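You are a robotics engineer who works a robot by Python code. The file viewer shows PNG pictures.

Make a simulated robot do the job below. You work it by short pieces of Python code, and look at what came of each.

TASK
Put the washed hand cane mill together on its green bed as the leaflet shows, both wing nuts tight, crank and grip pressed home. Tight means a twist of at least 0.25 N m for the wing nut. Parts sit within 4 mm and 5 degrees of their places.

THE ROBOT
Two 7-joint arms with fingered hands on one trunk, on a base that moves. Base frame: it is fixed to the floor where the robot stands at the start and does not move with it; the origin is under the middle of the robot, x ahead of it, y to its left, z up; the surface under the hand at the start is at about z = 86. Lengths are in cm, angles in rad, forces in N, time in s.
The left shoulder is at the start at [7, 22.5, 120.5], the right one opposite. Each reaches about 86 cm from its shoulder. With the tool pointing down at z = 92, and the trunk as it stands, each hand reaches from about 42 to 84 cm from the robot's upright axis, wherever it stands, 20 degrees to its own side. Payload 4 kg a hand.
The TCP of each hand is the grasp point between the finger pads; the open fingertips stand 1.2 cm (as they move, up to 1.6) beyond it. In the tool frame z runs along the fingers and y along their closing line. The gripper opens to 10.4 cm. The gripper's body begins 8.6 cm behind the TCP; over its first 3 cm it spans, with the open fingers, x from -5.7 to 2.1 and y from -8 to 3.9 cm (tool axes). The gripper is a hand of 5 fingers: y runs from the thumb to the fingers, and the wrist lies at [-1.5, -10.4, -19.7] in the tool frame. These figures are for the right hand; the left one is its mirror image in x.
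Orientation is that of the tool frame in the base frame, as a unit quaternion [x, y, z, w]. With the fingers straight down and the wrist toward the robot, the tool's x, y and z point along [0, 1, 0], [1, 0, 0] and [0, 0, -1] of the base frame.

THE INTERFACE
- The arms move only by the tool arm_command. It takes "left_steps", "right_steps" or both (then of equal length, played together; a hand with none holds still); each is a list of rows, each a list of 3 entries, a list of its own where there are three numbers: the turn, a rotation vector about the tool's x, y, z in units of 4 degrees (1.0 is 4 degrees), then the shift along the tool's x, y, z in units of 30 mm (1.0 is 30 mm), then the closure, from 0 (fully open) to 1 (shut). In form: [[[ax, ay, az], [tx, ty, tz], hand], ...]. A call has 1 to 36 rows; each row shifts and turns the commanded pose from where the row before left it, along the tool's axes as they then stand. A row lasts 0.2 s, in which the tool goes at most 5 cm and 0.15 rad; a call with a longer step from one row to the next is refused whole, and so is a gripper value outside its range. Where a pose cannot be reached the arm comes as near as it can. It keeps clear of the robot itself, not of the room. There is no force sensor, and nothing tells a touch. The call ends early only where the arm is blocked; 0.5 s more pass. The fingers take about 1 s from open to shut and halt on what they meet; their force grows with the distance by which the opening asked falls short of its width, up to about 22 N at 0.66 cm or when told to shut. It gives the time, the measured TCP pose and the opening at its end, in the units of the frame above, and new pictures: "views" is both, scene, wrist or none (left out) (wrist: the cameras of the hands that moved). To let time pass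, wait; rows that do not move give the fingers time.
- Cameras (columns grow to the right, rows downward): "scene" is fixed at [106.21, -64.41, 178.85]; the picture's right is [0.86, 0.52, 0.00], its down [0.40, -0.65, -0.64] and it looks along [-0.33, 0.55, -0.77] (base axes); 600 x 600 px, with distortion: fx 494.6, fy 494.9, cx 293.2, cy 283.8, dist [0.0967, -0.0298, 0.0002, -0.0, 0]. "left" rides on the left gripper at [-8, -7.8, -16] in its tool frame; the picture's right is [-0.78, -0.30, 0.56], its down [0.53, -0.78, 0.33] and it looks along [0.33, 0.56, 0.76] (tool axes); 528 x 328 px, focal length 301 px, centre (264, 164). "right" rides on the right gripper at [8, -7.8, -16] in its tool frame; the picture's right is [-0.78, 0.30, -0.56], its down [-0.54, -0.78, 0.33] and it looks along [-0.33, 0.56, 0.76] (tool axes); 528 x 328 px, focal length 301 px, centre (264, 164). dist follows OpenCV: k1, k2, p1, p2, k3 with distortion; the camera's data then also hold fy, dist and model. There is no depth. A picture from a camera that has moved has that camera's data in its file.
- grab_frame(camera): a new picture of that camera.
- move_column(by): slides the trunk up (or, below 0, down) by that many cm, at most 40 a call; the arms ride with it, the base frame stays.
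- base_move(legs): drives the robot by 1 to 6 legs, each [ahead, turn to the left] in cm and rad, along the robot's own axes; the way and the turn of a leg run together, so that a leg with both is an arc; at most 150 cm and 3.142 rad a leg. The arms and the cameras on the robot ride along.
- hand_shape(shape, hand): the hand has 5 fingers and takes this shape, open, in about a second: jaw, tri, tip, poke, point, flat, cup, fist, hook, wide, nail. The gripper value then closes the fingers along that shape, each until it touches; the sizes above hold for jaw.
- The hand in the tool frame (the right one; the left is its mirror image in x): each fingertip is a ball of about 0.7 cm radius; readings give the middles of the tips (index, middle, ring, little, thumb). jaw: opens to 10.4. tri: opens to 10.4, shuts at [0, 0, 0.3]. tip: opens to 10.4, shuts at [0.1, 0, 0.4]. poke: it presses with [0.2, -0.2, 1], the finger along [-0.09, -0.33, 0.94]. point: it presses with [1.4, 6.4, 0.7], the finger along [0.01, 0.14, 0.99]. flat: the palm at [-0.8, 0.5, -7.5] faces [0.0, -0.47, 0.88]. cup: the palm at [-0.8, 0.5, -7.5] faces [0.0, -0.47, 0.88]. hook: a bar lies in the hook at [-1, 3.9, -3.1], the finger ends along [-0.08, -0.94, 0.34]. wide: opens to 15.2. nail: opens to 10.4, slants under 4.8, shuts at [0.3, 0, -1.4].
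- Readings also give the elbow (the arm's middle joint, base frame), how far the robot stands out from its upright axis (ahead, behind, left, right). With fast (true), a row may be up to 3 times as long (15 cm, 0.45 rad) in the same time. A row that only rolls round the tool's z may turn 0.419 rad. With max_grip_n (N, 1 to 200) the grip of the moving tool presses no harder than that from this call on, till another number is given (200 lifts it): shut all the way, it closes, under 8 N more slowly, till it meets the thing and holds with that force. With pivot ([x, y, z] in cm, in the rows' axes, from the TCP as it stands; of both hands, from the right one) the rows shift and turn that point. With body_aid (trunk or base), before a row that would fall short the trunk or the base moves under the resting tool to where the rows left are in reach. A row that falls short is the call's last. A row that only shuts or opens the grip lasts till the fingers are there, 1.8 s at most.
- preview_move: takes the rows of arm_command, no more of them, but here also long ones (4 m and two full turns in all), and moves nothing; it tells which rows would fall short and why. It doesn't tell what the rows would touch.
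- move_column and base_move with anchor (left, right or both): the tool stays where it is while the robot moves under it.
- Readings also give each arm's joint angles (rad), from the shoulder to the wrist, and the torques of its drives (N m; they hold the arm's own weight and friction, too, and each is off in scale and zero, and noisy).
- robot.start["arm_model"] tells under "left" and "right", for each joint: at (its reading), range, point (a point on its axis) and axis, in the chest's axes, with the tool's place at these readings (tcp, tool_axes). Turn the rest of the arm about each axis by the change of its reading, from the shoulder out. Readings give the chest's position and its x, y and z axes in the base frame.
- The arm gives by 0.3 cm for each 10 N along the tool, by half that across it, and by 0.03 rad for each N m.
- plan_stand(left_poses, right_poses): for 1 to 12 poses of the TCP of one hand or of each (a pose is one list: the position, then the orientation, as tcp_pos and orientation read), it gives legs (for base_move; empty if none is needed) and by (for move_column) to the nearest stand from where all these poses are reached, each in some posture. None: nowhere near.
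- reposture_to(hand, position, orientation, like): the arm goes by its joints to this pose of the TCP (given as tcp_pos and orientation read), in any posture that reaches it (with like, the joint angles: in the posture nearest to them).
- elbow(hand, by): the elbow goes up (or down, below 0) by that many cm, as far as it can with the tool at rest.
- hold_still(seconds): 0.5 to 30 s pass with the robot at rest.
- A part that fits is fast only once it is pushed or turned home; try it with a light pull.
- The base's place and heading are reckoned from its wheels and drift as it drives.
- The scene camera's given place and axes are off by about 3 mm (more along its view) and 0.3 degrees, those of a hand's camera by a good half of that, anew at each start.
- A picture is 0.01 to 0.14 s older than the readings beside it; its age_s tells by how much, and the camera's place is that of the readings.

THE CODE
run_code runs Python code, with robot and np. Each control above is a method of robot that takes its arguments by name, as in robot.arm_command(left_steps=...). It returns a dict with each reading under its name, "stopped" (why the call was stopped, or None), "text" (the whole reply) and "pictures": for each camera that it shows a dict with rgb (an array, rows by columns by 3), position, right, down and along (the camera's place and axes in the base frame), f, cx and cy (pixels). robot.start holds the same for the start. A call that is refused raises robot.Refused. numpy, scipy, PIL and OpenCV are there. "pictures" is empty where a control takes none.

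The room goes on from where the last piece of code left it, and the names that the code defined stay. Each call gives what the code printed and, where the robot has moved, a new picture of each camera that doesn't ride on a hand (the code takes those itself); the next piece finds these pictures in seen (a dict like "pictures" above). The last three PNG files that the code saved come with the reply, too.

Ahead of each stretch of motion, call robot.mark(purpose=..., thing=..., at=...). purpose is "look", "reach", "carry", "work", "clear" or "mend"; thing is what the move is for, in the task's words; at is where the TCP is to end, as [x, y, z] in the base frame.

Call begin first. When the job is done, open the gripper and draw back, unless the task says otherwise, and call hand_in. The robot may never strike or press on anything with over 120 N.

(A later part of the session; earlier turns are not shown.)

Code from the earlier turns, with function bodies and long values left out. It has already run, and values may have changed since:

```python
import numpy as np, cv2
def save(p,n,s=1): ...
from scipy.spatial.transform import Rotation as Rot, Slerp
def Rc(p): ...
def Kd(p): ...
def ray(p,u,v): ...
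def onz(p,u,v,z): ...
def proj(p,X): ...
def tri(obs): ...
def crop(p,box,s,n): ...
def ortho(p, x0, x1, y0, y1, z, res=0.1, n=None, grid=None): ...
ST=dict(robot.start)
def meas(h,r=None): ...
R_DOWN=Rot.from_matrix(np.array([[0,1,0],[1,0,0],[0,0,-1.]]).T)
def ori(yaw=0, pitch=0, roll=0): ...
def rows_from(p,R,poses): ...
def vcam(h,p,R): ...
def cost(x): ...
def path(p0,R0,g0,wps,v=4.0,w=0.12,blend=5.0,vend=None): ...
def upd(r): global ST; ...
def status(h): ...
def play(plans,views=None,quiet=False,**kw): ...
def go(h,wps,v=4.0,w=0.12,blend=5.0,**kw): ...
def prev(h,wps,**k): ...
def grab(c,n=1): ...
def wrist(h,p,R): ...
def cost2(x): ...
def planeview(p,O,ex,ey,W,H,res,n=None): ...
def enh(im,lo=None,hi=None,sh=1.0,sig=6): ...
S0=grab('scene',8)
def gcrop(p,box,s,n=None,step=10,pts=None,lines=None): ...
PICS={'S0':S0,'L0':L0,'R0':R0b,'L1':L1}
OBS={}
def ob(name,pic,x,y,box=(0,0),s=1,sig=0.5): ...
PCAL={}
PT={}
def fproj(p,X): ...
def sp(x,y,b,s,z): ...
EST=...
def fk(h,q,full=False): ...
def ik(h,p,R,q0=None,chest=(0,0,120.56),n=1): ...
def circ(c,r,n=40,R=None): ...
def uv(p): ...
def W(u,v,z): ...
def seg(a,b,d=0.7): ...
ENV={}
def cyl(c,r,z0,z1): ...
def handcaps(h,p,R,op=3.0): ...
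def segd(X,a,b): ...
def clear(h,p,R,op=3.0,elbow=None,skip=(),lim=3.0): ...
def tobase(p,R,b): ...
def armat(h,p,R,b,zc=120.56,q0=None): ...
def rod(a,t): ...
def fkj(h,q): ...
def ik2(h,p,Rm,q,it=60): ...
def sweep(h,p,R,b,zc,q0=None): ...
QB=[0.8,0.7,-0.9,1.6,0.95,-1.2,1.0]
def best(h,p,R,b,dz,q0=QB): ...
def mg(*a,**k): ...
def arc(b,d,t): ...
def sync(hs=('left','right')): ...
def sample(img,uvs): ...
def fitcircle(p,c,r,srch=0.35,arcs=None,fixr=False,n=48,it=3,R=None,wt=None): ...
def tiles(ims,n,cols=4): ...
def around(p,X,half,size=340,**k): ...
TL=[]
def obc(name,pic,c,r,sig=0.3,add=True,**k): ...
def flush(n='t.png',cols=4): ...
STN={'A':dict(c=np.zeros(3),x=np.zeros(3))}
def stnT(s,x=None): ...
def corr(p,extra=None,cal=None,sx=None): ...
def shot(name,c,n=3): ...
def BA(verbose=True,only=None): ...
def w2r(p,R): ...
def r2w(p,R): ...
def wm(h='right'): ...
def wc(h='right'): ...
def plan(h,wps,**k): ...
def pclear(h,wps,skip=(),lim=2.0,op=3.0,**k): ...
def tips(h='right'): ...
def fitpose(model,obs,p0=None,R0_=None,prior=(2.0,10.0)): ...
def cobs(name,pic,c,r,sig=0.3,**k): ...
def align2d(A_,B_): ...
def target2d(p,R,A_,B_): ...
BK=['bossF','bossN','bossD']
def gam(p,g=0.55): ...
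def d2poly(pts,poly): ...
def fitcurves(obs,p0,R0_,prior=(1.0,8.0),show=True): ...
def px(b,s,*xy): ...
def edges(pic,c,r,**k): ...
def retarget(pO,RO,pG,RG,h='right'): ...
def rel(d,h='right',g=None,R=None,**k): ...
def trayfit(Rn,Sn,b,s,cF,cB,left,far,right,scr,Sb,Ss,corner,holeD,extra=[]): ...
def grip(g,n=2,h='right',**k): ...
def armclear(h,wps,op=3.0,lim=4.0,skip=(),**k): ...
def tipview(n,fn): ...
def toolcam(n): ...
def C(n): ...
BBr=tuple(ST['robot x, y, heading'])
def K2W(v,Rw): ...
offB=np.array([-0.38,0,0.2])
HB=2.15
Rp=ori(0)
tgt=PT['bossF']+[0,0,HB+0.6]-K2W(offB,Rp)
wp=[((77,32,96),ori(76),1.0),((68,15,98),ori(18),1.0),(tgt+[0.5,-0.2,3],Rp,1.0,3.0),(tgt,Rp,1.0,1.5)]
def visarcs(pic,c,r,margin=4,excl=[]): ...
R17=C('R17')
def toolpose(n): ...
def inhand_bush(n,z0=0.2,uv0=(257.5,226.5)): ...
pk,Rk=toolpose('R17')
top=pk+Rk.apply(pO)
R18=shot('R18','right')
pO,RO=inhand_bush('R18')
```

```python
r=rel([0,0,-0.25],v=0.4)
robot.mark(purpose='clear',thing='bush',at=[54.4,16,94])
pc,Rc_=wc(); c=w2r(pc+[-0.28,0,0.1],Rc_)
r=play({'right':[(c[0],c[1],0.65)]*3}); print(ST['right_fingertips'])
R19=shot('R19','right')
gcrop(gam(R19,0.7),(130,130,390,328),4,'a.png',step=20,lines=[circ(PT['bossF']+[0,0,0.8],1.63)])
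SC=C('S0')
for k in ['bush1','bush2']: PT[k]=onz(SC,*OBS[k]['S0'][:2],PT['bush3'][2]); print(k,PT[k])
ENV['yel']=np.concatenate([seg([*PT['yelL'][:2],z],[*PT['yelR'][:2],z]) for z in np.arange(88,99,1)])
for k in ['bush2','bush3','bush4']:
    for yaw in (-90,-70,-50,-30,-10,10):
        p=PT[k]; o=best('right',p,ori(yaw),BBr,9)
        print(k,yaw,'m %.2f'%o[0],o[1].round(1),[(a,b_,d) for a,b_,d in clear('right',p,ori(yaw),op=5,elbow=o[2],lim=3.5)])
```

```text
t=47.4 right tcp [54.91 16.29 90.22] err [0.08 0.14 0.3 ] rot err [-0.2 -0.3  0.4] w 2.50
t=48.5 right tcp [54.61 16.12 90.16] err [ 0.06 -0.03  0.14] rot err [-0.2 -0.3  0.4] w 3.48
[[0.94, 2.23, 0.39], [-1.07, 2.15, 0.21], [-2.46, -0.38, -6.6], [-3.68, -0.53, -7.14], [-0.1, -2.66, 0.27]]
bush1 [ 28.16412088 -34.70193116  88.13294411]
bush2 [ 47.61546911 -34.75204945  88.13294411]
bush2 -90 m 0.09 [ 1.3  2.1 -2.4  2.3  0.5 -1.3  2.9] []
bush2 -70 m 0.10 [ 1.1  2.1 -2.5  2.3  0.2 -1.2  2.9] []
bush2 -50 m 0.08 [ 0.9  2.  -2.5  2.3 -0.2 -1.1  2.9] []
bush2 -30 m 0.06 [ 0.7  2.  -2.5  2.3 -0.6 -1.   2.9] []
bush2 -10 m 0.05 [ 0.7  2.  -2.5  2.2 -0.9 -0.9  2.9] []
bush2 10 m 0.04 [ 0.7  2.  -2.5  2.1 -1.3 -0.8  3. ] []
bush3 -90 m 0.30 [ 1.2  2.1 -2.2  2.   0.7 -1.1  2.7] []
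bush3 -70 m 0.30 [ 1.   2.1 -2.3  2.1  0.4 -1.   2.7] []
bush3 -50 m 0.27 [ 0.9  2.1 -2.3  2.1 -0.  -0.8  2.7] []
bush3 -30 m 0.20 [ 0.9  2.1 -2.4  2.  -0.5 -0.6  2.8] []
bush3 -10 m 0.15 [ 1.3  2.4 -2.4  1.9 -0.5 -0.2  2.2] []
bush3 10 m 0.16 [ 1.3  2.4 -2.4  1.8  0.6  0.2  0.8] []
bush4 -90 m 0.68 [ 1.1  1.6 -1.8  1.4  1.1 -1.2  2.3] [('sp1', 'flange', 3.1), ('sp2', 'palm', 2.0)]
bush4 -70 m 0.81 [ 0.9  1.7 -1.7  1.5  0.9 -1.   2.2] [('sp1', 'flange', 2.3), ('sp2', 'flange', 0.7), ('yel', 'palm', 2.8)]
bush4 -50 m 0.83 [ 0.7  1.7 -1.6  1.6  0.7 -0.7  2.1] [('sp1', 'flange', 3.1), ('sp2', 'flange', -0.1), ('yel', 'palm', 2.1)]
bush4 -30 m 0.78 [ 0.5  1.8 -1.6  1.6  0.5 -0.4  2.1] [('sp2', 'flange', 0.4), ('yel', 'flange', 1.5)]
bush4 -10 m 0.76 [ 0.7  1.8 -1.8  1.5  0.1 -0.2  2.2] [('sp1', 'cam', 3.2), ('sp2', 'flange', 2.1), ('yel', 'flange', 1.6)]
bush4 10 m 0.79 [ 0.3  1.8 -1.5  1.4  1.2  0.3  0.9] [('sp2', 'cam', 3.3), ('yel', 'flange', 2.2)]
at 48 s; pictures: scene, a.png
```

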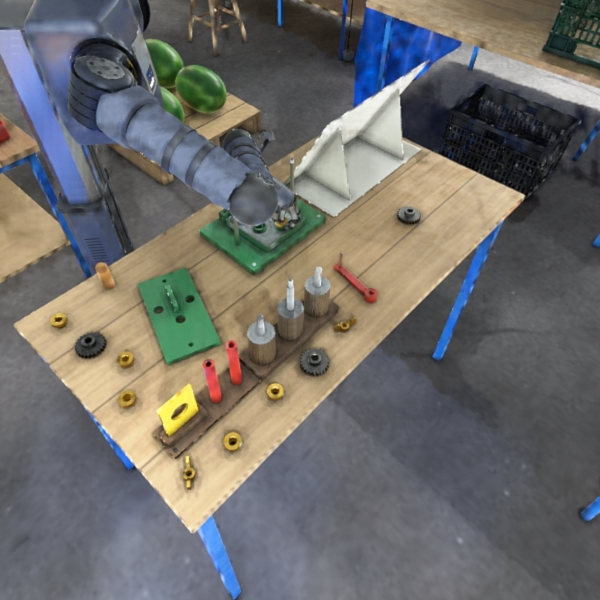

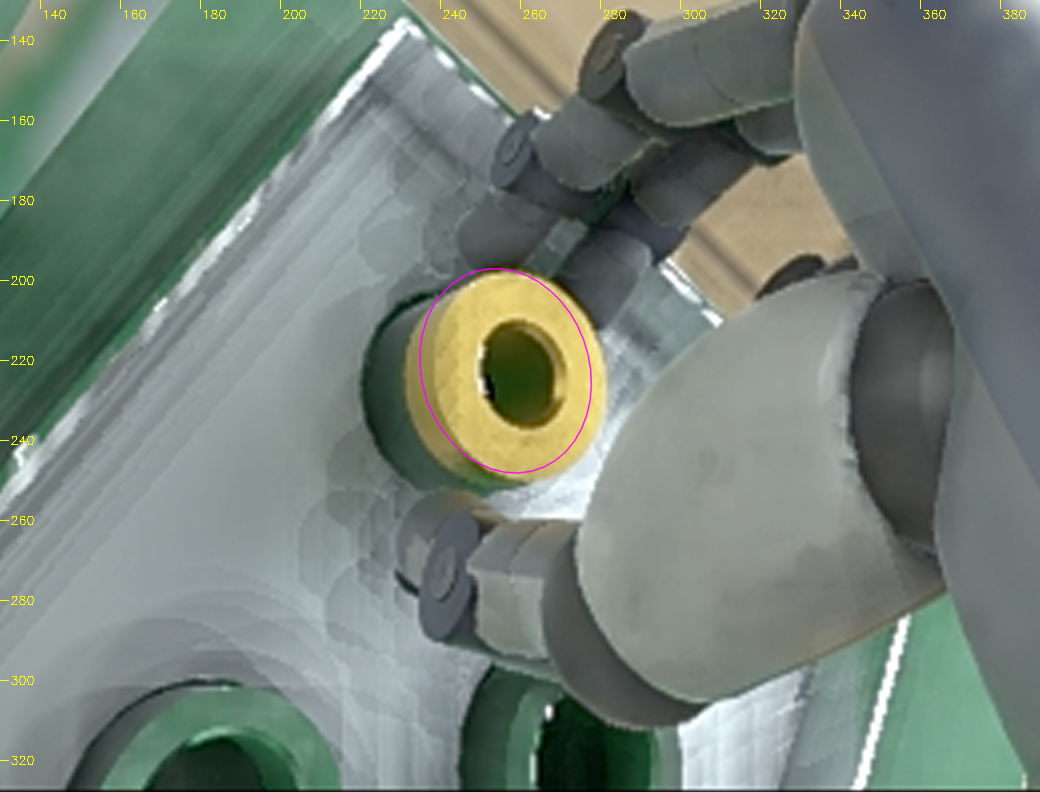

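```python
KM={'bush1':((28.2,-34.7,88),(-110,-80,-50,0)),'bush2':((47.6,-34.7,88),(-40,-10)),'bossD':((49.6,12.2,90),(-12,10)),'bossN':((47,17.6,90),(0,20)),'Dhi':((49.6,12.2,108),(0,30)),'Fhi':((54.2,16,106),(0,30)),'rolA':((75,-2.5,100),(0,)),'gear1':((37.8,-35.5,88),(-80,-40,0)),'gear2':((81.4,-14.3,88),(0,)),
'yel':((67,-39.7,97),(-12,)),'slot':((40,14.3,99),(-12,)),'rodR':((47.8,5,116),(0,40,80)),'rodL':((52.3,24.4,116),(20,60)),'tp':((44,-17,88),(-33,-123+90,57)),'nut2':((82.7,-3,87),(10,)),'crank':((84,8.2,88),(0,20)),'grip':((28.2,-20.8,91),(-100,0,90))}
for b,dz in [((13,4.4,0),9),((13,4.4,np.radians(-12)),9),((7,2,0),9)]:
    print(np.round(b,2),dz,' | '.join(k+' '+' '.join(mg('right',p,ori(y),b,dz) for y in ys) for k,(p,ys) in KM.items()))
```

```text
[13.   4.4  0. ] 9 bush1 0.04 -0.01 0.01 0.16 | bush2 0.25 0.29 | bossD 0.31 0.47 | bossN 0.26 0.42 | Dhi 0.39 0.29 | Fhi 0.36 0.52 | rolA 0.83 | gear1 0.12 0.09 0.21 | gear2 0.93 | yel 0.76 | slot 0.08 | rodR 0.16 0.10 0.25 | rodL 0.23 0.40 | tp 0.11 0.11 0.24 | nut2 0.66 | crank 0.24 0.32 | grip -0.05 -0.14 0.04
[13.    4.4  -0.21] 9 bush1 0.12 0.03 0.01 0.14 | bush2 0.35 0.38 | bossD 0.24 0.40 | bossN 0.19 0.29 | Dhi 0.25 0.43 | Fhi 0.17 0.33 | rolA 0.55 | gear1 0.21 0.15 0.25 | gear2 0.56 | yel 0.92 | slot 0.04 | rodR 0.30 0.25 0.42 | rodL 0.03 0.18 | tp 0.21 0.21 0.35 | nut2 0.23 | crank X X | grip 0.04 -0.15 0.11
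[7 2 0] 9 bush1 0.01 0.04 0.01 0.12 | bush2 0.36 0.39 | bossD 0.34 0.50 | bossN 0.29 0.40 | Dhi 0.40 0.51 | Fhi 0.34 0.49 | rolA 0.70 | gear1 0.23 0.15 0.23 | gear2 0.68 | yel 0.94 | slot 0.16 | rodR 0.37 0.31 0.48 | rodL 0.19 0.34 | tp 0.25 0.25 0.37 | nut2 X | crank X X | grip 0.08 -0.14 0.11
at 48 s; pictures: none, as the robot has not moved
```

```python
def bestany(p,R,b,dz):
    o=[]
    for q0 in (QB,[0.3,1.8,-1.6,2.0,0.5,-0.8,1.0],[0.0,1.2,-0.5,2.1,1.0,-1.2,0.0],[0.9,2.0,-2.3,2.1,0,-1,2.5]):
        o+=[x for x in sweep('right',p,R,b,120.56+dz,q0) if x[1][5]<-0.25]
    return max(o,key=lambda x:x[0]) if o else None
for b,dz in [((13,4.4,0),9),((13,4.4,0),20),((4,1.3,0),9),((0,0,0),9)]:
    print(b,dz)
    for k,p in [('bush1',(28.2,-34.7,88)),('gear1',(37.8,-35.5,88)),('grip',(28.2,-20.8,91))]:
        s=''
        for y in (-90,-45,0,30,60,90):
            o=bestany(p,ori(y),b,dz); s+=' %d:%s'%(y,'X' if o is None else '%.2f'%o[0])
        o=bestany(p,ori(30),b,dz); print('  ',k,s,o[1].round(1),o[2].round(0))
```

```text
(13, 4.4, 0) 9
   bush1  -90:0.00 -45:0.02 0:0.16 30:0.28 60:0.33 90:0.44 [-0.8  2.  -0.9  2.2 -1.5 -0.9  2.5] [ 29. -49. 136.]
   gear1  -90:0.15 -45:0.09 0:0.21 30:0.35 60:0.50 90:0.61 [-0.6  1.9 -0.8  2.2 -1.4 -0.5  2.6] [ 27. -49. 138.]
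   grip  -90:-0.07 -45:-0.15 0:-0.14 30:-0.09 60:-0.02 90:0.04 [-1.2  1.8 -0.5  2.6 -0.9 -1.   1.8] [ 27. -50. 130.]
(13, 4.4, 0) 20
   bush1  -90:0.37 -45:0.38 0:0.50 30:0.53 60:0.01 90:0.44 [-0.6  1.5 -0.9  1.9 -1.6 -0.5  2.5] [ 19. -51. 137.]
   gear1  -90:0.49 -45:0.43 0:0.54 30:0.52 60:0.61 90:0.82 [-0.1  1.5 -1.1  1.9 -1.5 -0.3  2.5] [ 20. -51. 136.]
   grip  -90:0.27 -45:0.22 0:0.23 30:0.26 60:0.31 90:0.36 [-0.9  1.2 -0.6  2.3 -0.7 -0.5  1.4] [ 12. -49. 132.]
(4, 1.3, 0) 9
   bush1  -90:0.12 -45:0.03 0:0.13 30:0.25 60:0.38 90:0.49 [-0.9  2.  -0.6  2.3 -1.2 -0.6  2.5] [ 22. -51. 137.]
   gear1  -90:0.23 -45:0.21 0:0.27 30:0.34 60:0.58 90:0.74 [-0.8  1.9 -0.3  2.1 -0.9 -0.3  2.3] [ 20. -53. 135.]
   grip  -90:0.11 -45:-0.06 0:-0.12 30:-0.06 60:0.04 90:0.16 [-0.7 -0.1  0.3  2.6  0.6 -1.4 -0.8] [ -9. -19. 103.]
(0, 0, 0) 9
   bush1  -90:0.20 -45:0.08 0:0.15 30:0.27 60:0.42 90:0.55 [-0.9  2.  -0.4  2.2 -1.  -0.5  2.3] [ 18. -53. 136.]
   gear1  -90:0.25 -45:0.29 0:0.33 30:0.47 60:0.65 90:0.82 [-0.4  0.7  0.3  2.   1.  -1.1 -0.4] [ -1. -45. 107.]
   grip  -90:0.08 -45:0.02 0:-0.07 30:-0.01 60:0.11 90:0.25 [-0.5 -0.4  0.4  2.5  0.4 -1.6 -1. ] [ -5. -12. 101.]
at 48 s; pictures: none, as the robot has not moved
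```

```python
pc,Rc_=wc()
wp=[(pc+[-0.15,0,2.5],Rc_,0.65,2.0),(pc+[3,-2,8],ori(3),0.55),((64.3,-5.1,99),ori(18),0.5)]
armclear('right',wp,op=5)
if prev('right',wp):
    r=go('right',wp)
    S20=shot('S20','scene',6)
    robot.mark(purpose='reach',thing='bush',at=[47.6,-34.7,88.1])
    r=robot.base_move(legs=[[0,-float(ST['robot x, y, heading'][2])]]); upd(r); sync(); print(r['stopped'],ST['robot x, y, heading'],ST['right_tcp_pos'],ST['right_joint angles'],ST['right_elbow'])
    CUR='M'; STN['M']=dict(c=np.array([*ST['robot x, y, heading'][:2],0.]),x=STN['B']['x'].copy())
    R21=shot('R21','right'); S21=shot('S21','scene',6)
    gcrop(R21,(0,0,528,328),2.7,'a.png',step=20,pts=np.array([PT[k] for k in PT if (PT[k]-R21['position'])@R21['along']>5]))
    gcrop(S21,(240,190,310,250),14,'b.png',lines=[circ(PT['bossF']+[0,0,0.8],1.63)]);
```

```text
clearance {} | joint margin -0.00 end q [ 1.43  1.79 -1.95  2.47  0.5  -1.02  1.4 ] elbow [ 48. -38. 130.]
11 every row is in reach
t=51.3 right tcp [64.45 -4.97 98.96] err [-0.01 -0.02 -0.04] rot err [ 0.   0.  -0.1] w 5.15
None [13.16, 4.42, -0.002] [47.6, -34.57, 98.94] [1.358, 1.791, -1.878, 2.477, 0.492, -1.016, 1.412] [14.9, -50.85, 129.86]
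at 54 s; pictures: scene, a.png, b.png
```

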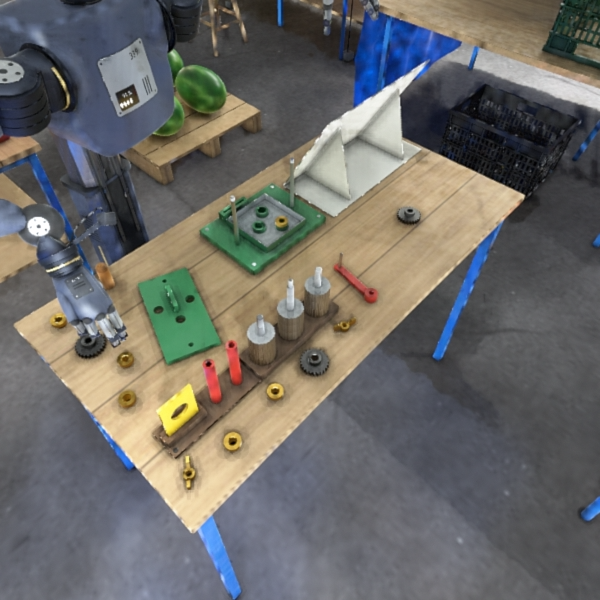

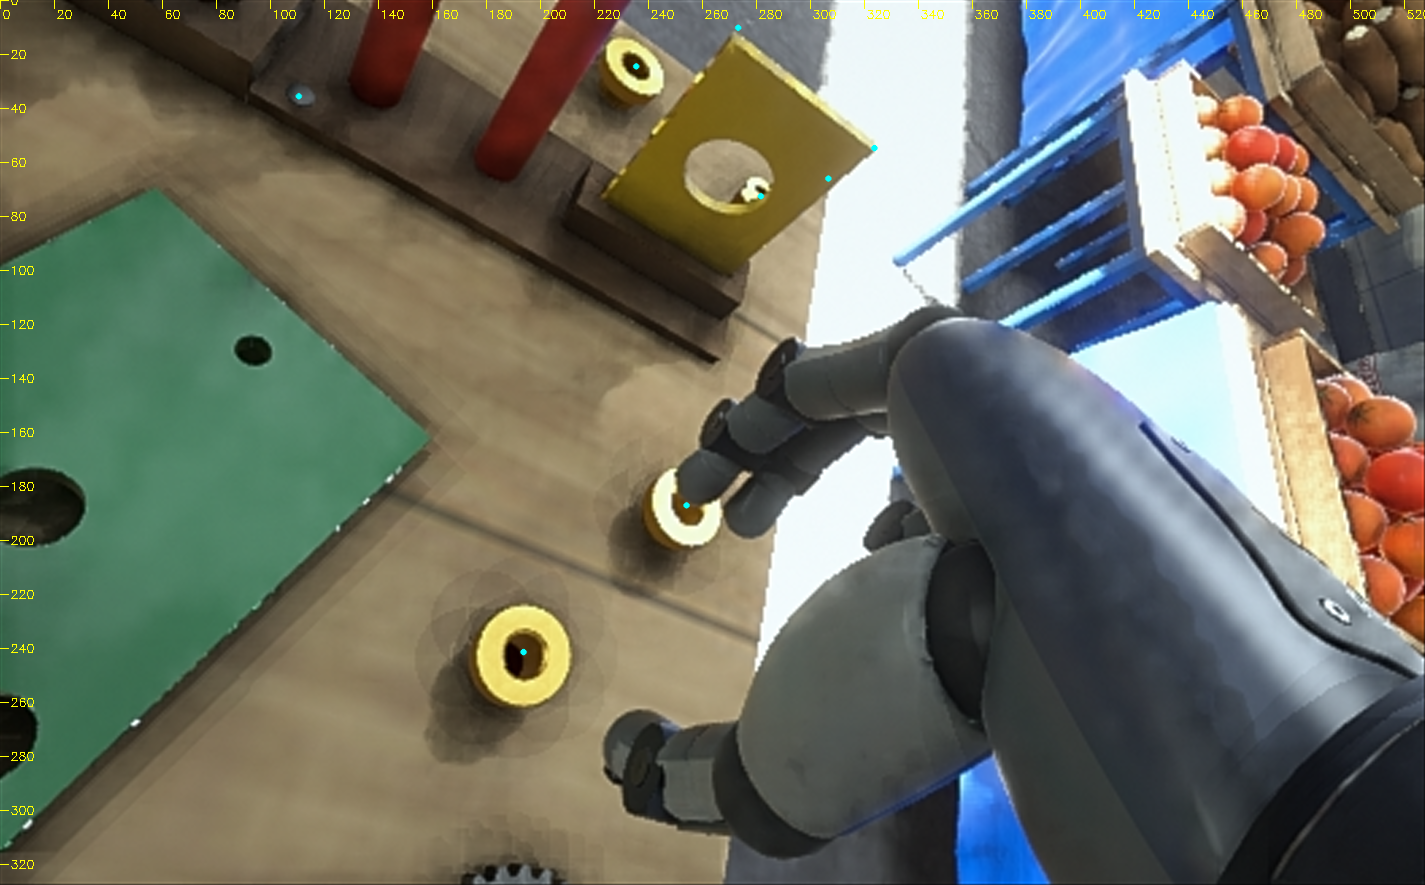

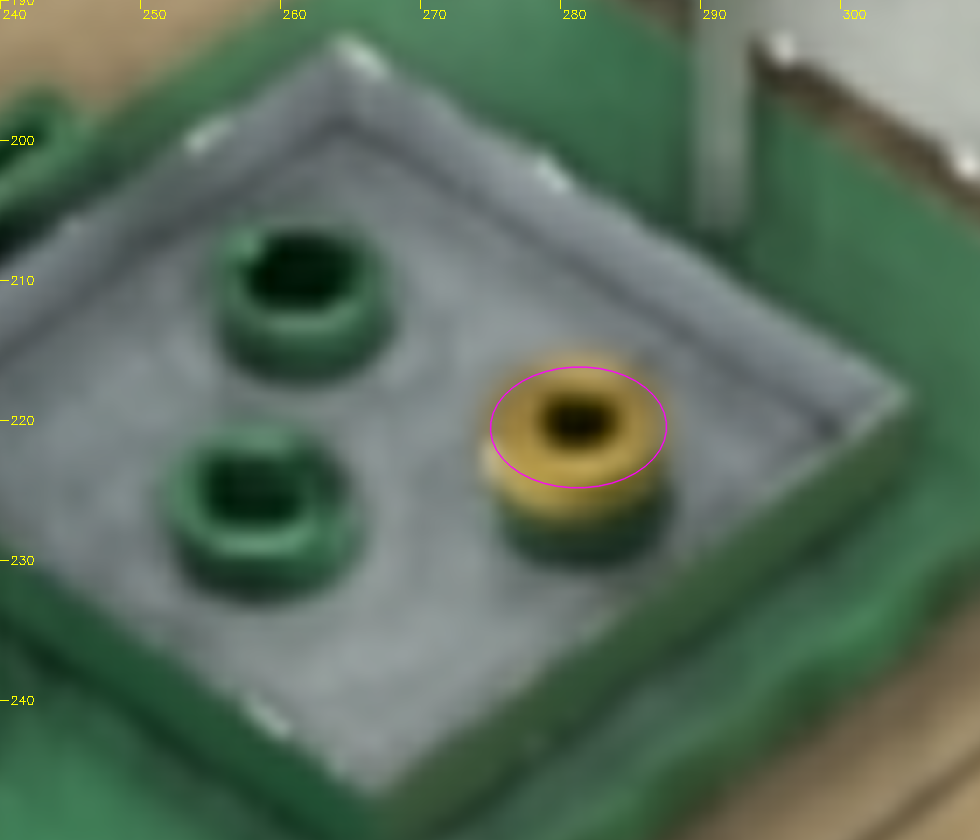

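```python
obc('bush2','R21',PT['bush2'],1.63,srch=0.2); obc('bush4','R21',PT['bush4'],1.63,srch=0.25)
obc('bush3','R21',PT['bush3'],1.63,srch=0.2,arcs=[(-150,-60),(90,210)],fixr=True,sig=0.6)
ob('rackscr','R21',302,96,(0,0),2.7,0.6)
obc('tpR','R21',onz(R21,253/2.7,350/2.7,86.9),0.5,srch=0.15); 
SC=C('S1')
for k,r_ in [('tpR',0.5),('tpL',0.5),('tpN',1.05),('tpF',1.05),('tpD',1.05)]: obc(k,'S21',onz(SC,*fproj(corr(S0,cal={'scene':np.array([0.02,0.14,0.19,0.21,-0.12,0.03])}),EST[k])[0],86.9),r_,srch=0.15)
obc('bushF','S21',PT['bossF']+[0,0,0.95],1.63,srch=0.2,arcs=[(20,230)],fixr=True)
flush()
BA(only=['bush','tp','boss'])
```

```text
bush2 R21 [ 47.54 -34.82  88.13] r 1.66 rms 0.007
bush4 R21 [ 77.   -37.63  88.13] r 1.67 rms 0.011
bush3 R21 [ 54.14 -41.21  88.13] r 1.63 rms 0.014
tpR R21 [ 56.7  -24.76  86.9 ] r 0.55 rms 0.005
tpR S21 [ 56.36 -24.57  86.9 ] r 0.49 rms 0.007
tpL S21 [ 39.54 -13.63  86.9 ] r 0.46 rms 0.008
tpN S21 [ 44.12 -20.96  86.9 ] r 1.08 rms 0.006
tpF S21 [ 48.16 -14.78  86.9 ] r 1.08 rms 0.008
tpD S21 [ 50.06 -20.44  86.9 ] r 1.08 rms 0.005
bushF S21 [54.24 16.   90.28] r 1.63 rms 0.005
cost 22.8 n 124 {'scene': [-0.07, 0.04, 1.0, 0.16, -0.14, 0.09], 'left': [0.05, 0.07, -0.01, 0.12, -0.14, 0.05], 'right': [-0.09, -0.23, -0.18, 0.03, -0.17, -0.21]} {'B': [-0.16, -0.14, -0.03], 'M': [-0.09, -0.03, -0.09]}
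  bossF [54.31 15.98 89.28] 8
  bossD [49.68 12.16 89.29] 3
  bossN [47.07 17.54 89.29] 2
  bush5 [ 78.33 -25.02  88.05] 2
  bush4 [ 77.04 -37.67  88.05] 3
  bush2 [ 47.57 -34.76  88.05] 2
  bush3 [ 54.18 -41.18  88.05] 3
  bush6 [71.74 45.01 88.06] 2
  tpR [ 56.56 -24.71  87.2 ] 2
at 54 s; pictures: t.png
```

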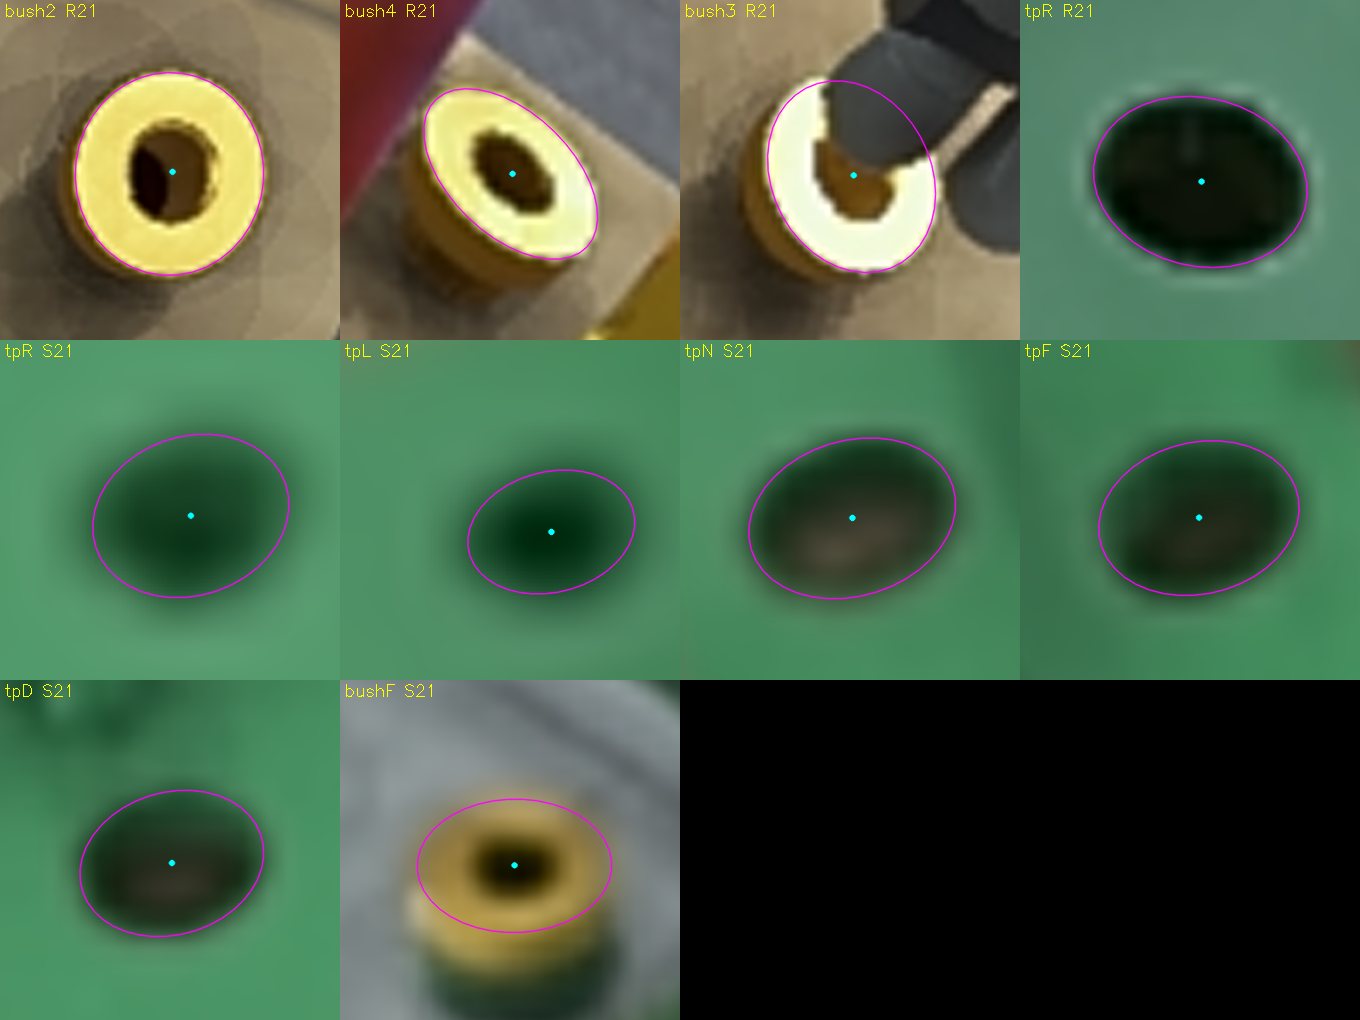

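```python
def pick_bush(name,yaw,via=[],zoff=-0.1,ctr=0.3):
    b=PT[name]; R=ori(yaw); t=b+R.apply([0,ctr,0])+[0,0,zoff]
    wp=via+[(t+[0,0,3],R,0.5,4.0),(t,R,0.52,1.5)]
    armclear('right',wp,op=5,blend=3)
    if not prev('right',wp,blend=3): return False
    robot.mark(purpose='reach',thing='bush',at=[float(x) for x in t])
    go('right',wp,blend=3); grip(1.0,1,max_grip_n=10); print(ST['right_fingertips'])
    return True
pick_bush('bush2',-20)
R22=shot('R22','right'); gcrop(gam(R22,0.7),(190,160,320,290),5,'a.png')
zt=PT['bush2'][2]-wm()[0][2]; print(zt)
pO,RO=inhand_bush('R22',zt,(256,226)); flush(cols=3)
```

```text
clearance {} | joint margin 0.05 end q [ 1.22  1.54 -2.13  2.24  0.07 -0.91  1.81] elbow [ 22. -51. 127.]
7 every row is in reach
t=55.4 right tcp [ 48.02 -34.95  87.92] err [ 0.02 -0.17 -0.03] rot err [-0.1 -0.1  0.1] w 5.08
t=57.3 right tcp [ 48.02 -34.96  87.9 ] err [ 0.02 -0.18 -0.05] rot err [-0.3 -0.   0.1] w 2.80
[[0.83, 1.93, 0.41], [-0.9, 1.9, 0.23], [-2.48, -0.71, -5.96], [-3.48, -0.83, -6.56], [-0.05, -2.09, 0.23]]
0.14954847571480911
R22_t [-0.13 -0.06  0.15] r 1.52
R22_t [-0.33  0.27  0.15] r 0.88
R22_t [-0.17  0.14 -0.67] r 1.63
pose [-0.23  0.09  0.09] euler zyx [ 0.04 -1.15 -3.77] sd [0.03 0.03 0.06 1.71 1.53 0.01] rms [1.2, 1.1, 0.7]
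at 57 s; pictures: scene, a.png, t.png
```

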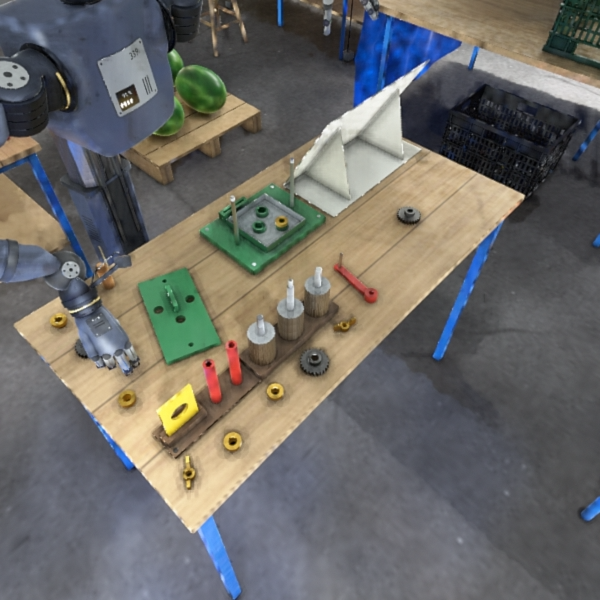

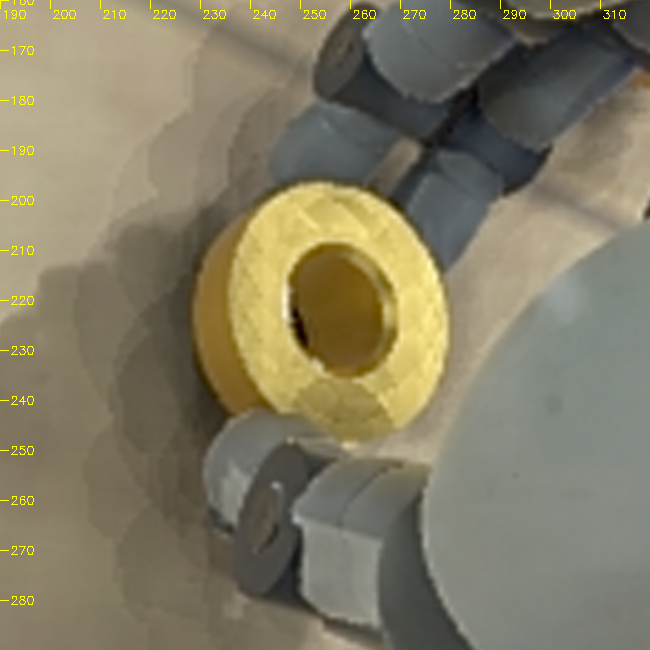

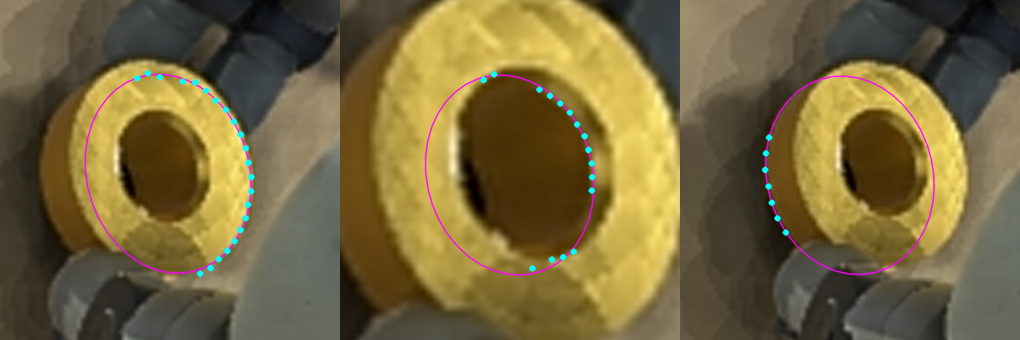

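```python
def inhand_bush(n,z0,uv0=(257.6,223)):
    k=n+'_t'; p=C(k); c0=onz(p,*uv0,z0)
    c0,_,_,_=fitcircle(p,c0,1.64,srch=0.35,arcs=[(-150,40)],fixr=True)
    c,r_=obc('inhand',k,c0,1.64,add=False,srch=0.12,arcs=[(-150,150)]); return c
offB=inhand_bush('R22',zt); flush()
def carry_bush(seat,yaw,via,gap=0.6,v=4.0):
    Rp=ori(yaw); tgt=np.array(seat)+[0,0,HB+gap]-K2W(offB,Rp)
    pc,Rc_=wc()
    wp=[(pc+[0,0,4],Rc_,1.0)]+via+[(tgt+[0,0,4],Rp,1.0,3.5),(tgt,Rp,1.0,1.8)]
    armclear('right',wp,op=3)
    if not prev('right',wp+[(tgt-[0,0,2],Rp,1.0)]): return False
    robot.mark(purpose='carry',thing='bush',at=[float(x) for x in tgt-[0,0,1.8]])
    go('right',wp,v=v); print(ST['right_joint angles'],ST['right_elbow'],ST['right_fingertips']); return True
pc,Rc_=wc()
via=[((54,-14,103),ori(-5),1.0),((55,9,104),ori(10),1.0)]
wp=[(pc+[0,0,4],Rc_,1.0)]+via+[((47.3,17.6,96),ori(10),1.0),((47.3,17.6,90),ori(10),1.0)]
armclear('right',wp,op=3); prev('right',wp)
print(min(segd(ENV['rodR'],p,p-[0,0,2.2]) for p,R,g in plan('right',wp)))
```

```text
inhand R22_t [-0.11  0.09  0.15] r 1.64 rms 0.008
clearance {} | joint margin 0.00 end q [ 1.21 -0.1  -1.96  1.86  0.51 -1.6   1.96] elbow [ 50. -13. 117.]
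21 every row is in reach
7.064495050496293
at 57 s; pictures: scene, t.png
```

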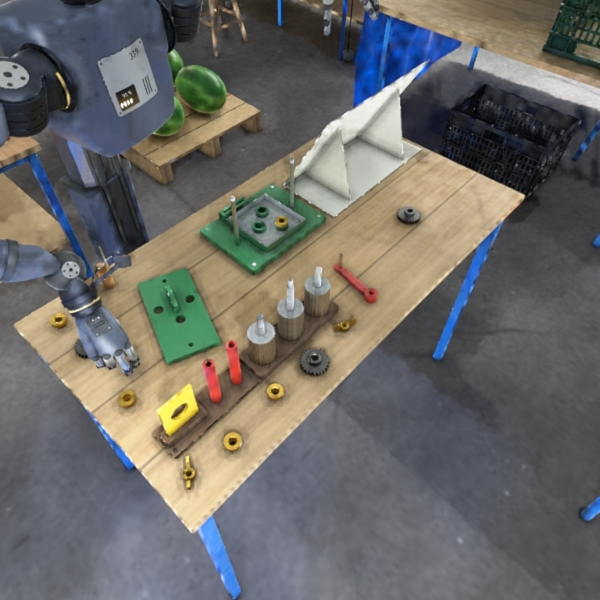

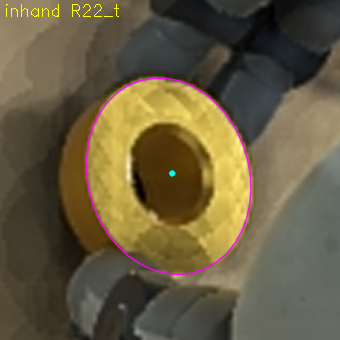

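```python
via=[((55,-14,101),ori(-5),1.0),((56,9,102),ori(10),1.0)]
carry_bush(PT['bossN'],10,via)
R23=shot('R23','right'); S23=shot('S23','scene',6)
gcrop(gam(R23,0.7),(0,0,460,328),3,'a.png',step=20,lines=[circ(PT[k],1.7) for k in BK],pts=np.array([PT['scrFL'],PT['scrFR']]))
gcrop(S23,(230,180,310,250),12,'b.png',lines=[circ(PT['bossN']+[0,0,HB+0.6],1.64)]);
```

```text
clearance {'rodR': (4.0, 'thumb', [56.0, 6.0, 102.0])} | joint margin 0.04 end q [ 1.22 -0.09 -1.91  1.9   0.53 -1.64  1.94] elbow [ 51. -13. 117.]
22 every row is in reach
t=62.0 right tcp [47.24 17.53 91.76] err [-0.03 -0.02 -0.13] rot err [-0.3 -0.2 -0.1] w 2.81
[1.051, -0.045, -1.794, 1.892, 0.387, -1.723, 1.775] [48.66, -14.56, 112.77] [[0.86, 1.98, 0.25], [-0.9, 1.9, 0.23], [-2.52, -0.37, -6.52], [-3.74, -0.45, -6.99], [-0.05, -2.09, 0.23]]
at 62 s; pictures: scene, a.png, b.png
```

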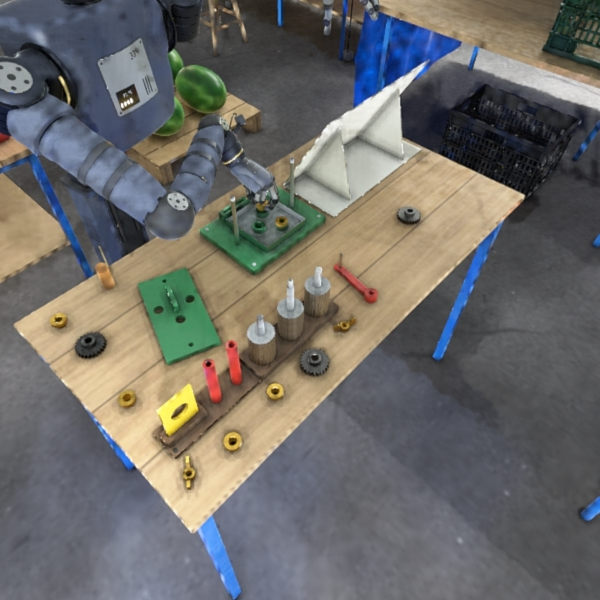

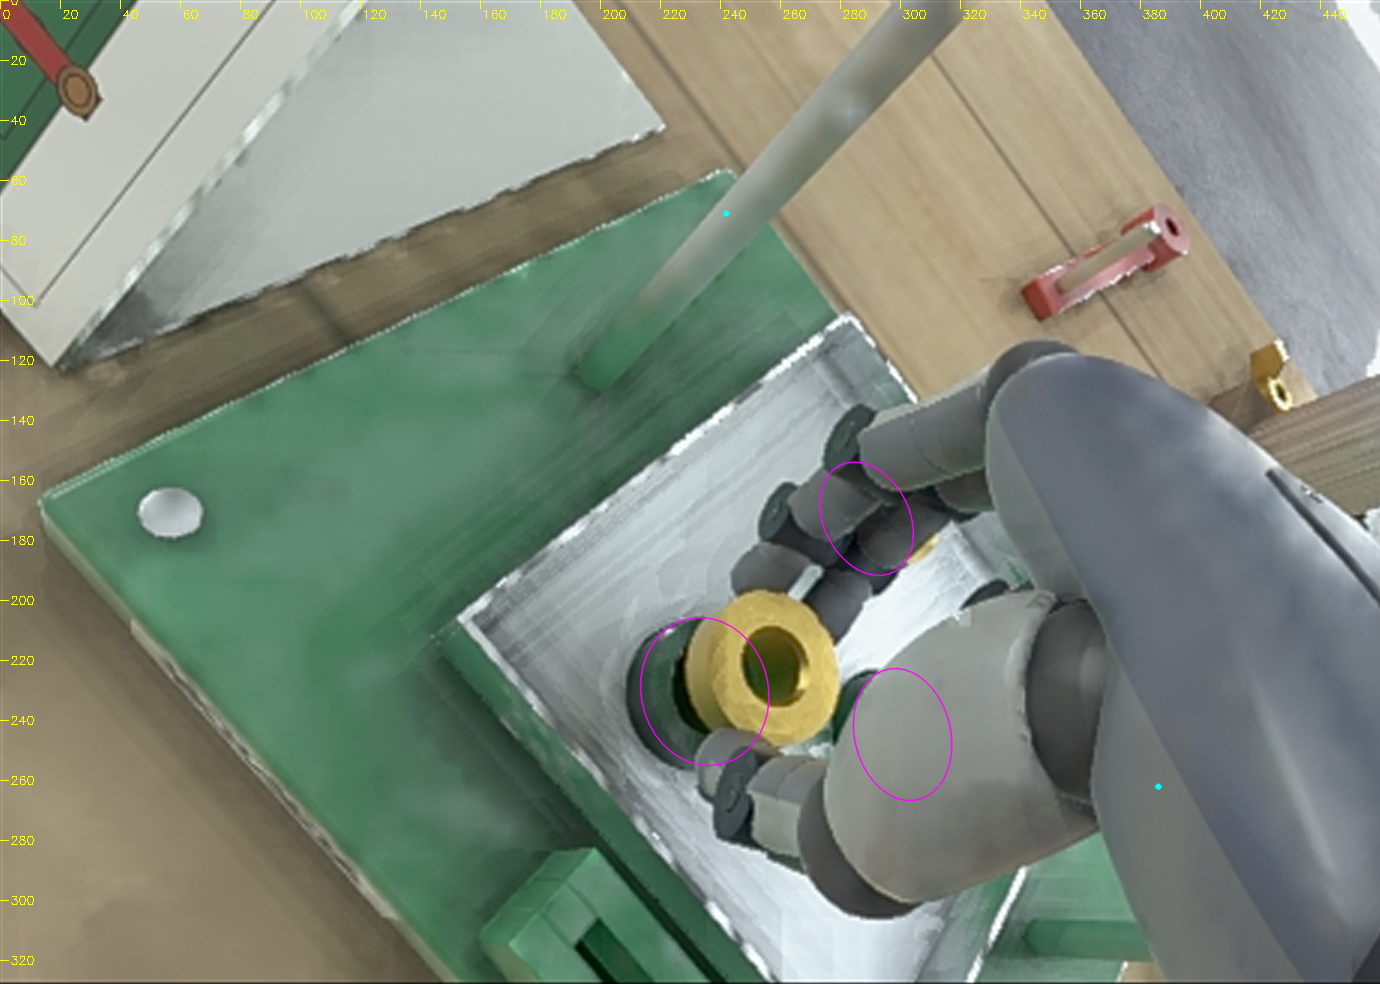

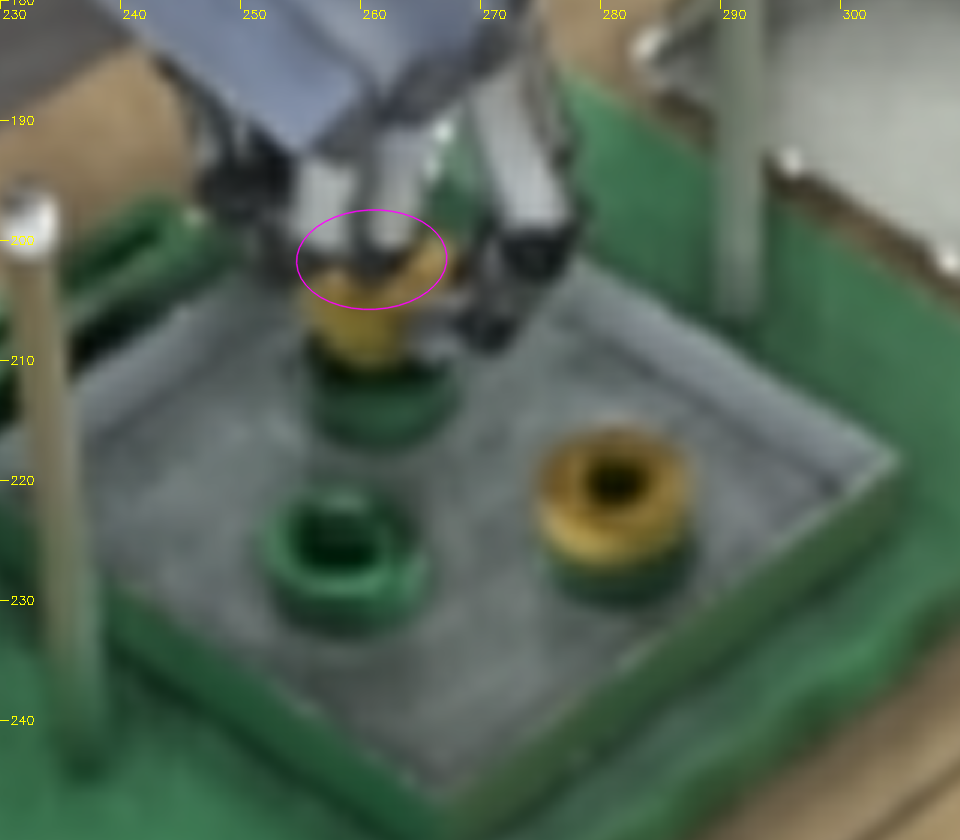

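```python
PICS['R23']['rgb']=gam(PICS['R23'],0.6)['rgb']
obc('scrNL','R23',onz(R23,171/3,513/3,88.1),0.5,srch=0.2,sig=0.4)
obc('bossN','R23',PT['bossN'],1.11,srch=0.15,fixr=True,arcs=[(100,165)],sig=0.8)
ob('crank_hub','R23',1171,227,(0,0),3,0.7)
ob('rodRb','R23',1040,937,(0,0),3,2.0)
ob('lfBack','R23',665,126,(0,0),3,1.0); ob('lfBack','S0',334,216.5,sig=1.0); ob('lfBack','R6',141,48,(0,60),3.3,1.0)
ob('rodR','S1',335,429,(195,150),9,0.6)
BA(only=['boss','scr','rod'])
R23=C('R23')
def bushoff(n,seat,z0):
    c=inhand_bush(n,z0); pk,Rk=toolpose(n); top=pk+Rk.apply(c); d=top-seat
    print('tool',pk.round(2),'read',wm()[0].round(2),'cmd',wc()[0].round(2),'top - seat',d.round(2)); return d
d=bushoff('R23',PT['bossN'],zt)
TL.append(around(R23,PT['bossN'],3.0,lines=[circ(PT['bossN'],1.7),circ(PT['bossN'],1.11)]))
TL.append(around(C('S23'),PT['bossN']+[0,0,1],3.0,lines=[circ(PT['bossN']+d,1.64),circ(PT['bossN']+d-[0,0,2.15],1.0)]))
flush(cols=3)
print(clear('right',*wm(),elbow=ST['right_elbow'],lim=6))
```

```text
scrNL R23 [43.46 28.24 88.1 ] r 0.50 rms 0.004
bossN R23 [47.19 17.39 89.29] r 1.11 rms 0.007
cost 23.9 n 134 {'scene': [-0.06, 0.04, 1.05, 0.16, -0.13, 0.07], 'left': [0.08, 0.05, 0.02, 0.11, -0.16, 0.07], 'right': [-0.08, -0.25, -0.16, 0.06, -0.16, -0.23]} {'B': [-0.15, -0.21, -0.01], 'M': [-0.16, 0.01, -0.06]}
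  bossF [54.34 15.93 89.31] 8
  bossD [49.71 12.12 89.32] 3
  bossN [47.1  17.49 89.32] 3
  scrFL [60.59 24.55 88.08] 8
  rodL [ 52.34  24.31 103.17] 2
  rodLb [52.34 24.32 87.95] 2
  scrFR [55.51  1.12 88.08] 7
  scrNL [43.39 28.31 88.08] 2
  rodRb [48.17  4.66 88.03] 2
inhand R23_t [-0.1   0.06  0.15] r 1.65 rms 0.014
tool [47.24 17.45 91.8 ] read [47.1  17.5  91.76] cmd [47.12 17.52 91.89] top - seat [0.03 0.01 2.62]
[('rodL', 'fing', 4.8)]
at 62 s; pictures: t.png
```

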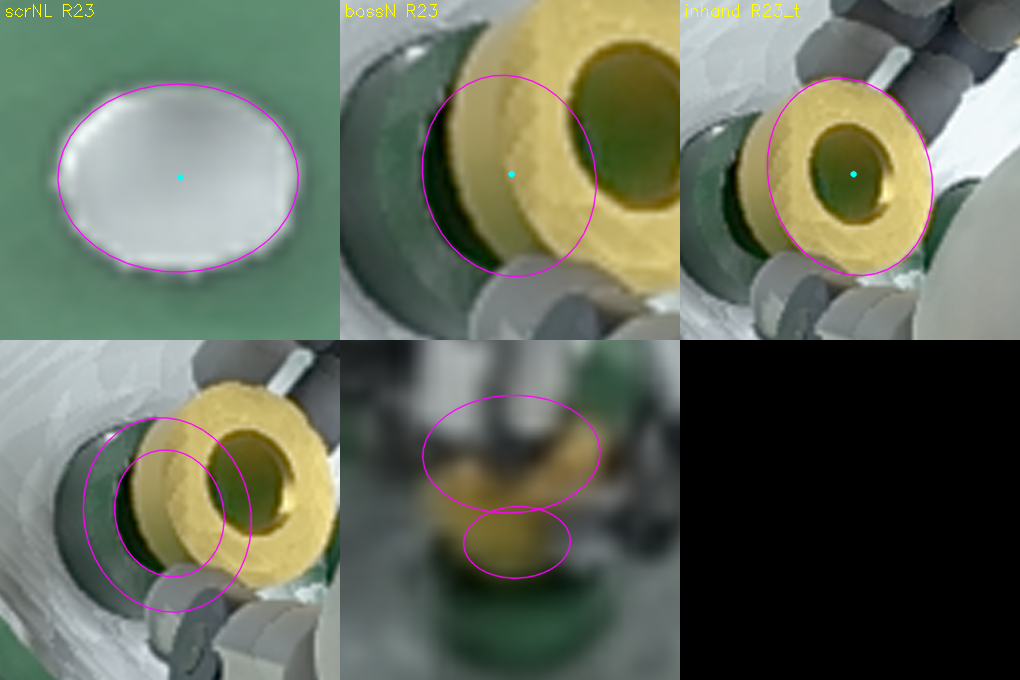

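```python
r=rel([0,0,-1.85],v=0.6); print(ST['right_fingertips'])
R24=shot('R24','right')
gcrop(gam(R24,0.7),(150,150,350,310),5,'a.png',step=20,lines=[circ(PT['bossN']+[0,0,0.95],1.64)])
inhand_bush('R24',zt);TL.clear()
```

```text
t=63.0 right tcp [47.41 17.49 90.44] err [ 0.14 -0.06  0.4 ] rot err [-0.  -0.6 -0.3] w 2.89
[[0.84, 1.98, 0.36], [-0.79, 1.82, 0.29], [-2.52, -0.37, -6.52], [-3.74, -0.45, -6.99], [-0.05, -2.09, 0.23]]
inhand R24_t [-0.13  0.09  0.15] r 1.66 rms 0.019
at 63 s; pictures: scene, a.png
```

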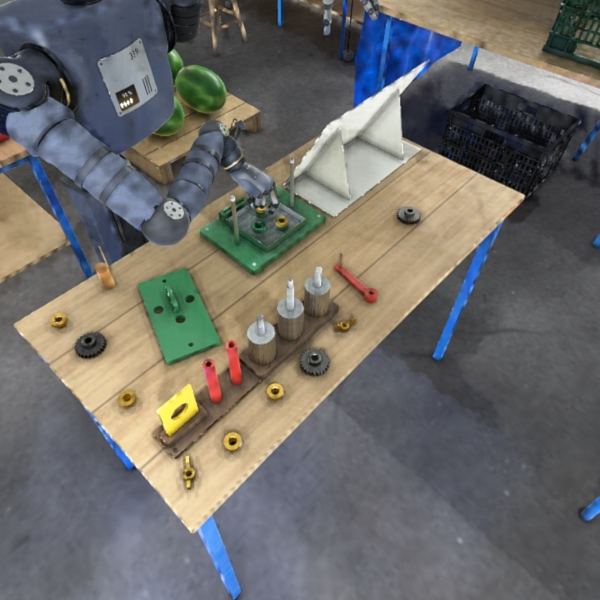

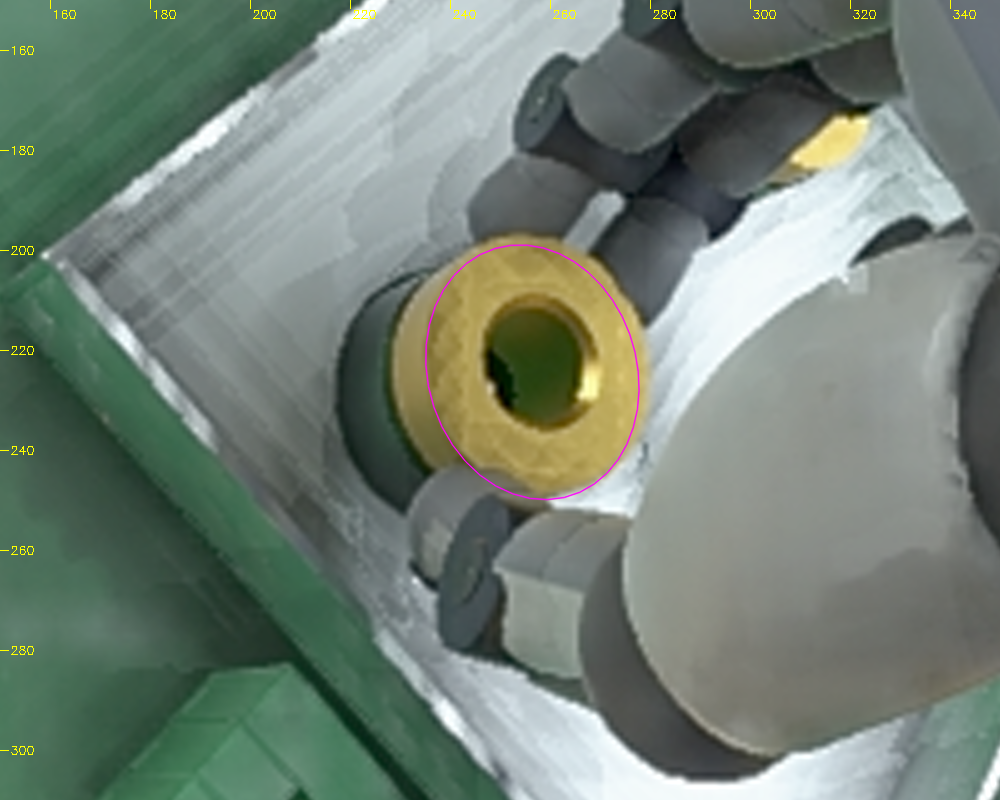

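```python
def release(shift,g,thing,n=2):
    pc,Rc_=wc(); robot.mark(purpose='clear',thing=thing,at=[float(x) for x in pc+[0,0,4]])
    c=w2r(pc+np.array(shift),Rc_); return play({'right':[(c[0],c[1],g)]*n})
release([-0.08,0,0.2],0.63,'bush')
pc,Rc_=wc()
ENV['rodR']=seg([47.95,4.8,87.9],[47.95,4.8,103.35]); ENV['rodL']=seg([*PT['rodL'][:2],87.9],PT['rodL']+[0,0,0.05])
ok=pick_bush('bush3',-20,via=[(pc+[0,0,5],Rc_,0.6,3.0),((56.5,9,102),ori(8),0.5),((57,-14,101),ori(-5),0.5),((55,-38,96),ori(-20),0.5)],ctr=0.15)
R25=shot('R25','right'); zt=PT['bush3'][2]-wm()[0][2]; print(zt)
offB=inhand_bush('R25',zt); flush()
S25=shot('S25','scene',6); obc('bushN','S25',PT['bossN']+[0,0,0.95],1.63,srch=0.2,arcs=[(20,230)],fixr=True); TL.clear()
gcrop(S25,(230,180,310,250),12,'b.png');
```

```text
t=63.8 right tcp [47.2  17.43 90.28] err [ 0.01 -0.12  0.04] rot err [-0.2 -0.4 -0.3] w 3.47
clearance {} | joint margin 0.14 end q [ 0.85  1.52 -1.59  1.98  0.34 -0.7   1.54] elbow [ 23. -51. 127.]
23 every row is in reach
t=68.9 right tcp [ 54.64 -41.3   87.98] err [ 0.13 -0.12  0.05] rot err [-0.  -0.2 -0. ] w 5.07
t=70.4 right tcp [ 54.65 -41.29  87.97] err [ 0.14 -0.11  0.04] rot err [-0.1 -0.2 -0. ] w 2.74
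[[0.91, 1.99, 0.35], [-0.73, 2.05, 0.41], [-2.48, -0.72, -5.67], [-3.59, -0.73, -6.31], [0.05, -2.19, 0.29]]
0.06477814212462363
inhand R25_t [-0.08 -0.    0.06] r 1.65 rms 0.006
bushN S25 [47.11 17.51 90.27] r 1.63 rms 0.008
at 70 s; pictures: scene, t.png, b.png
```

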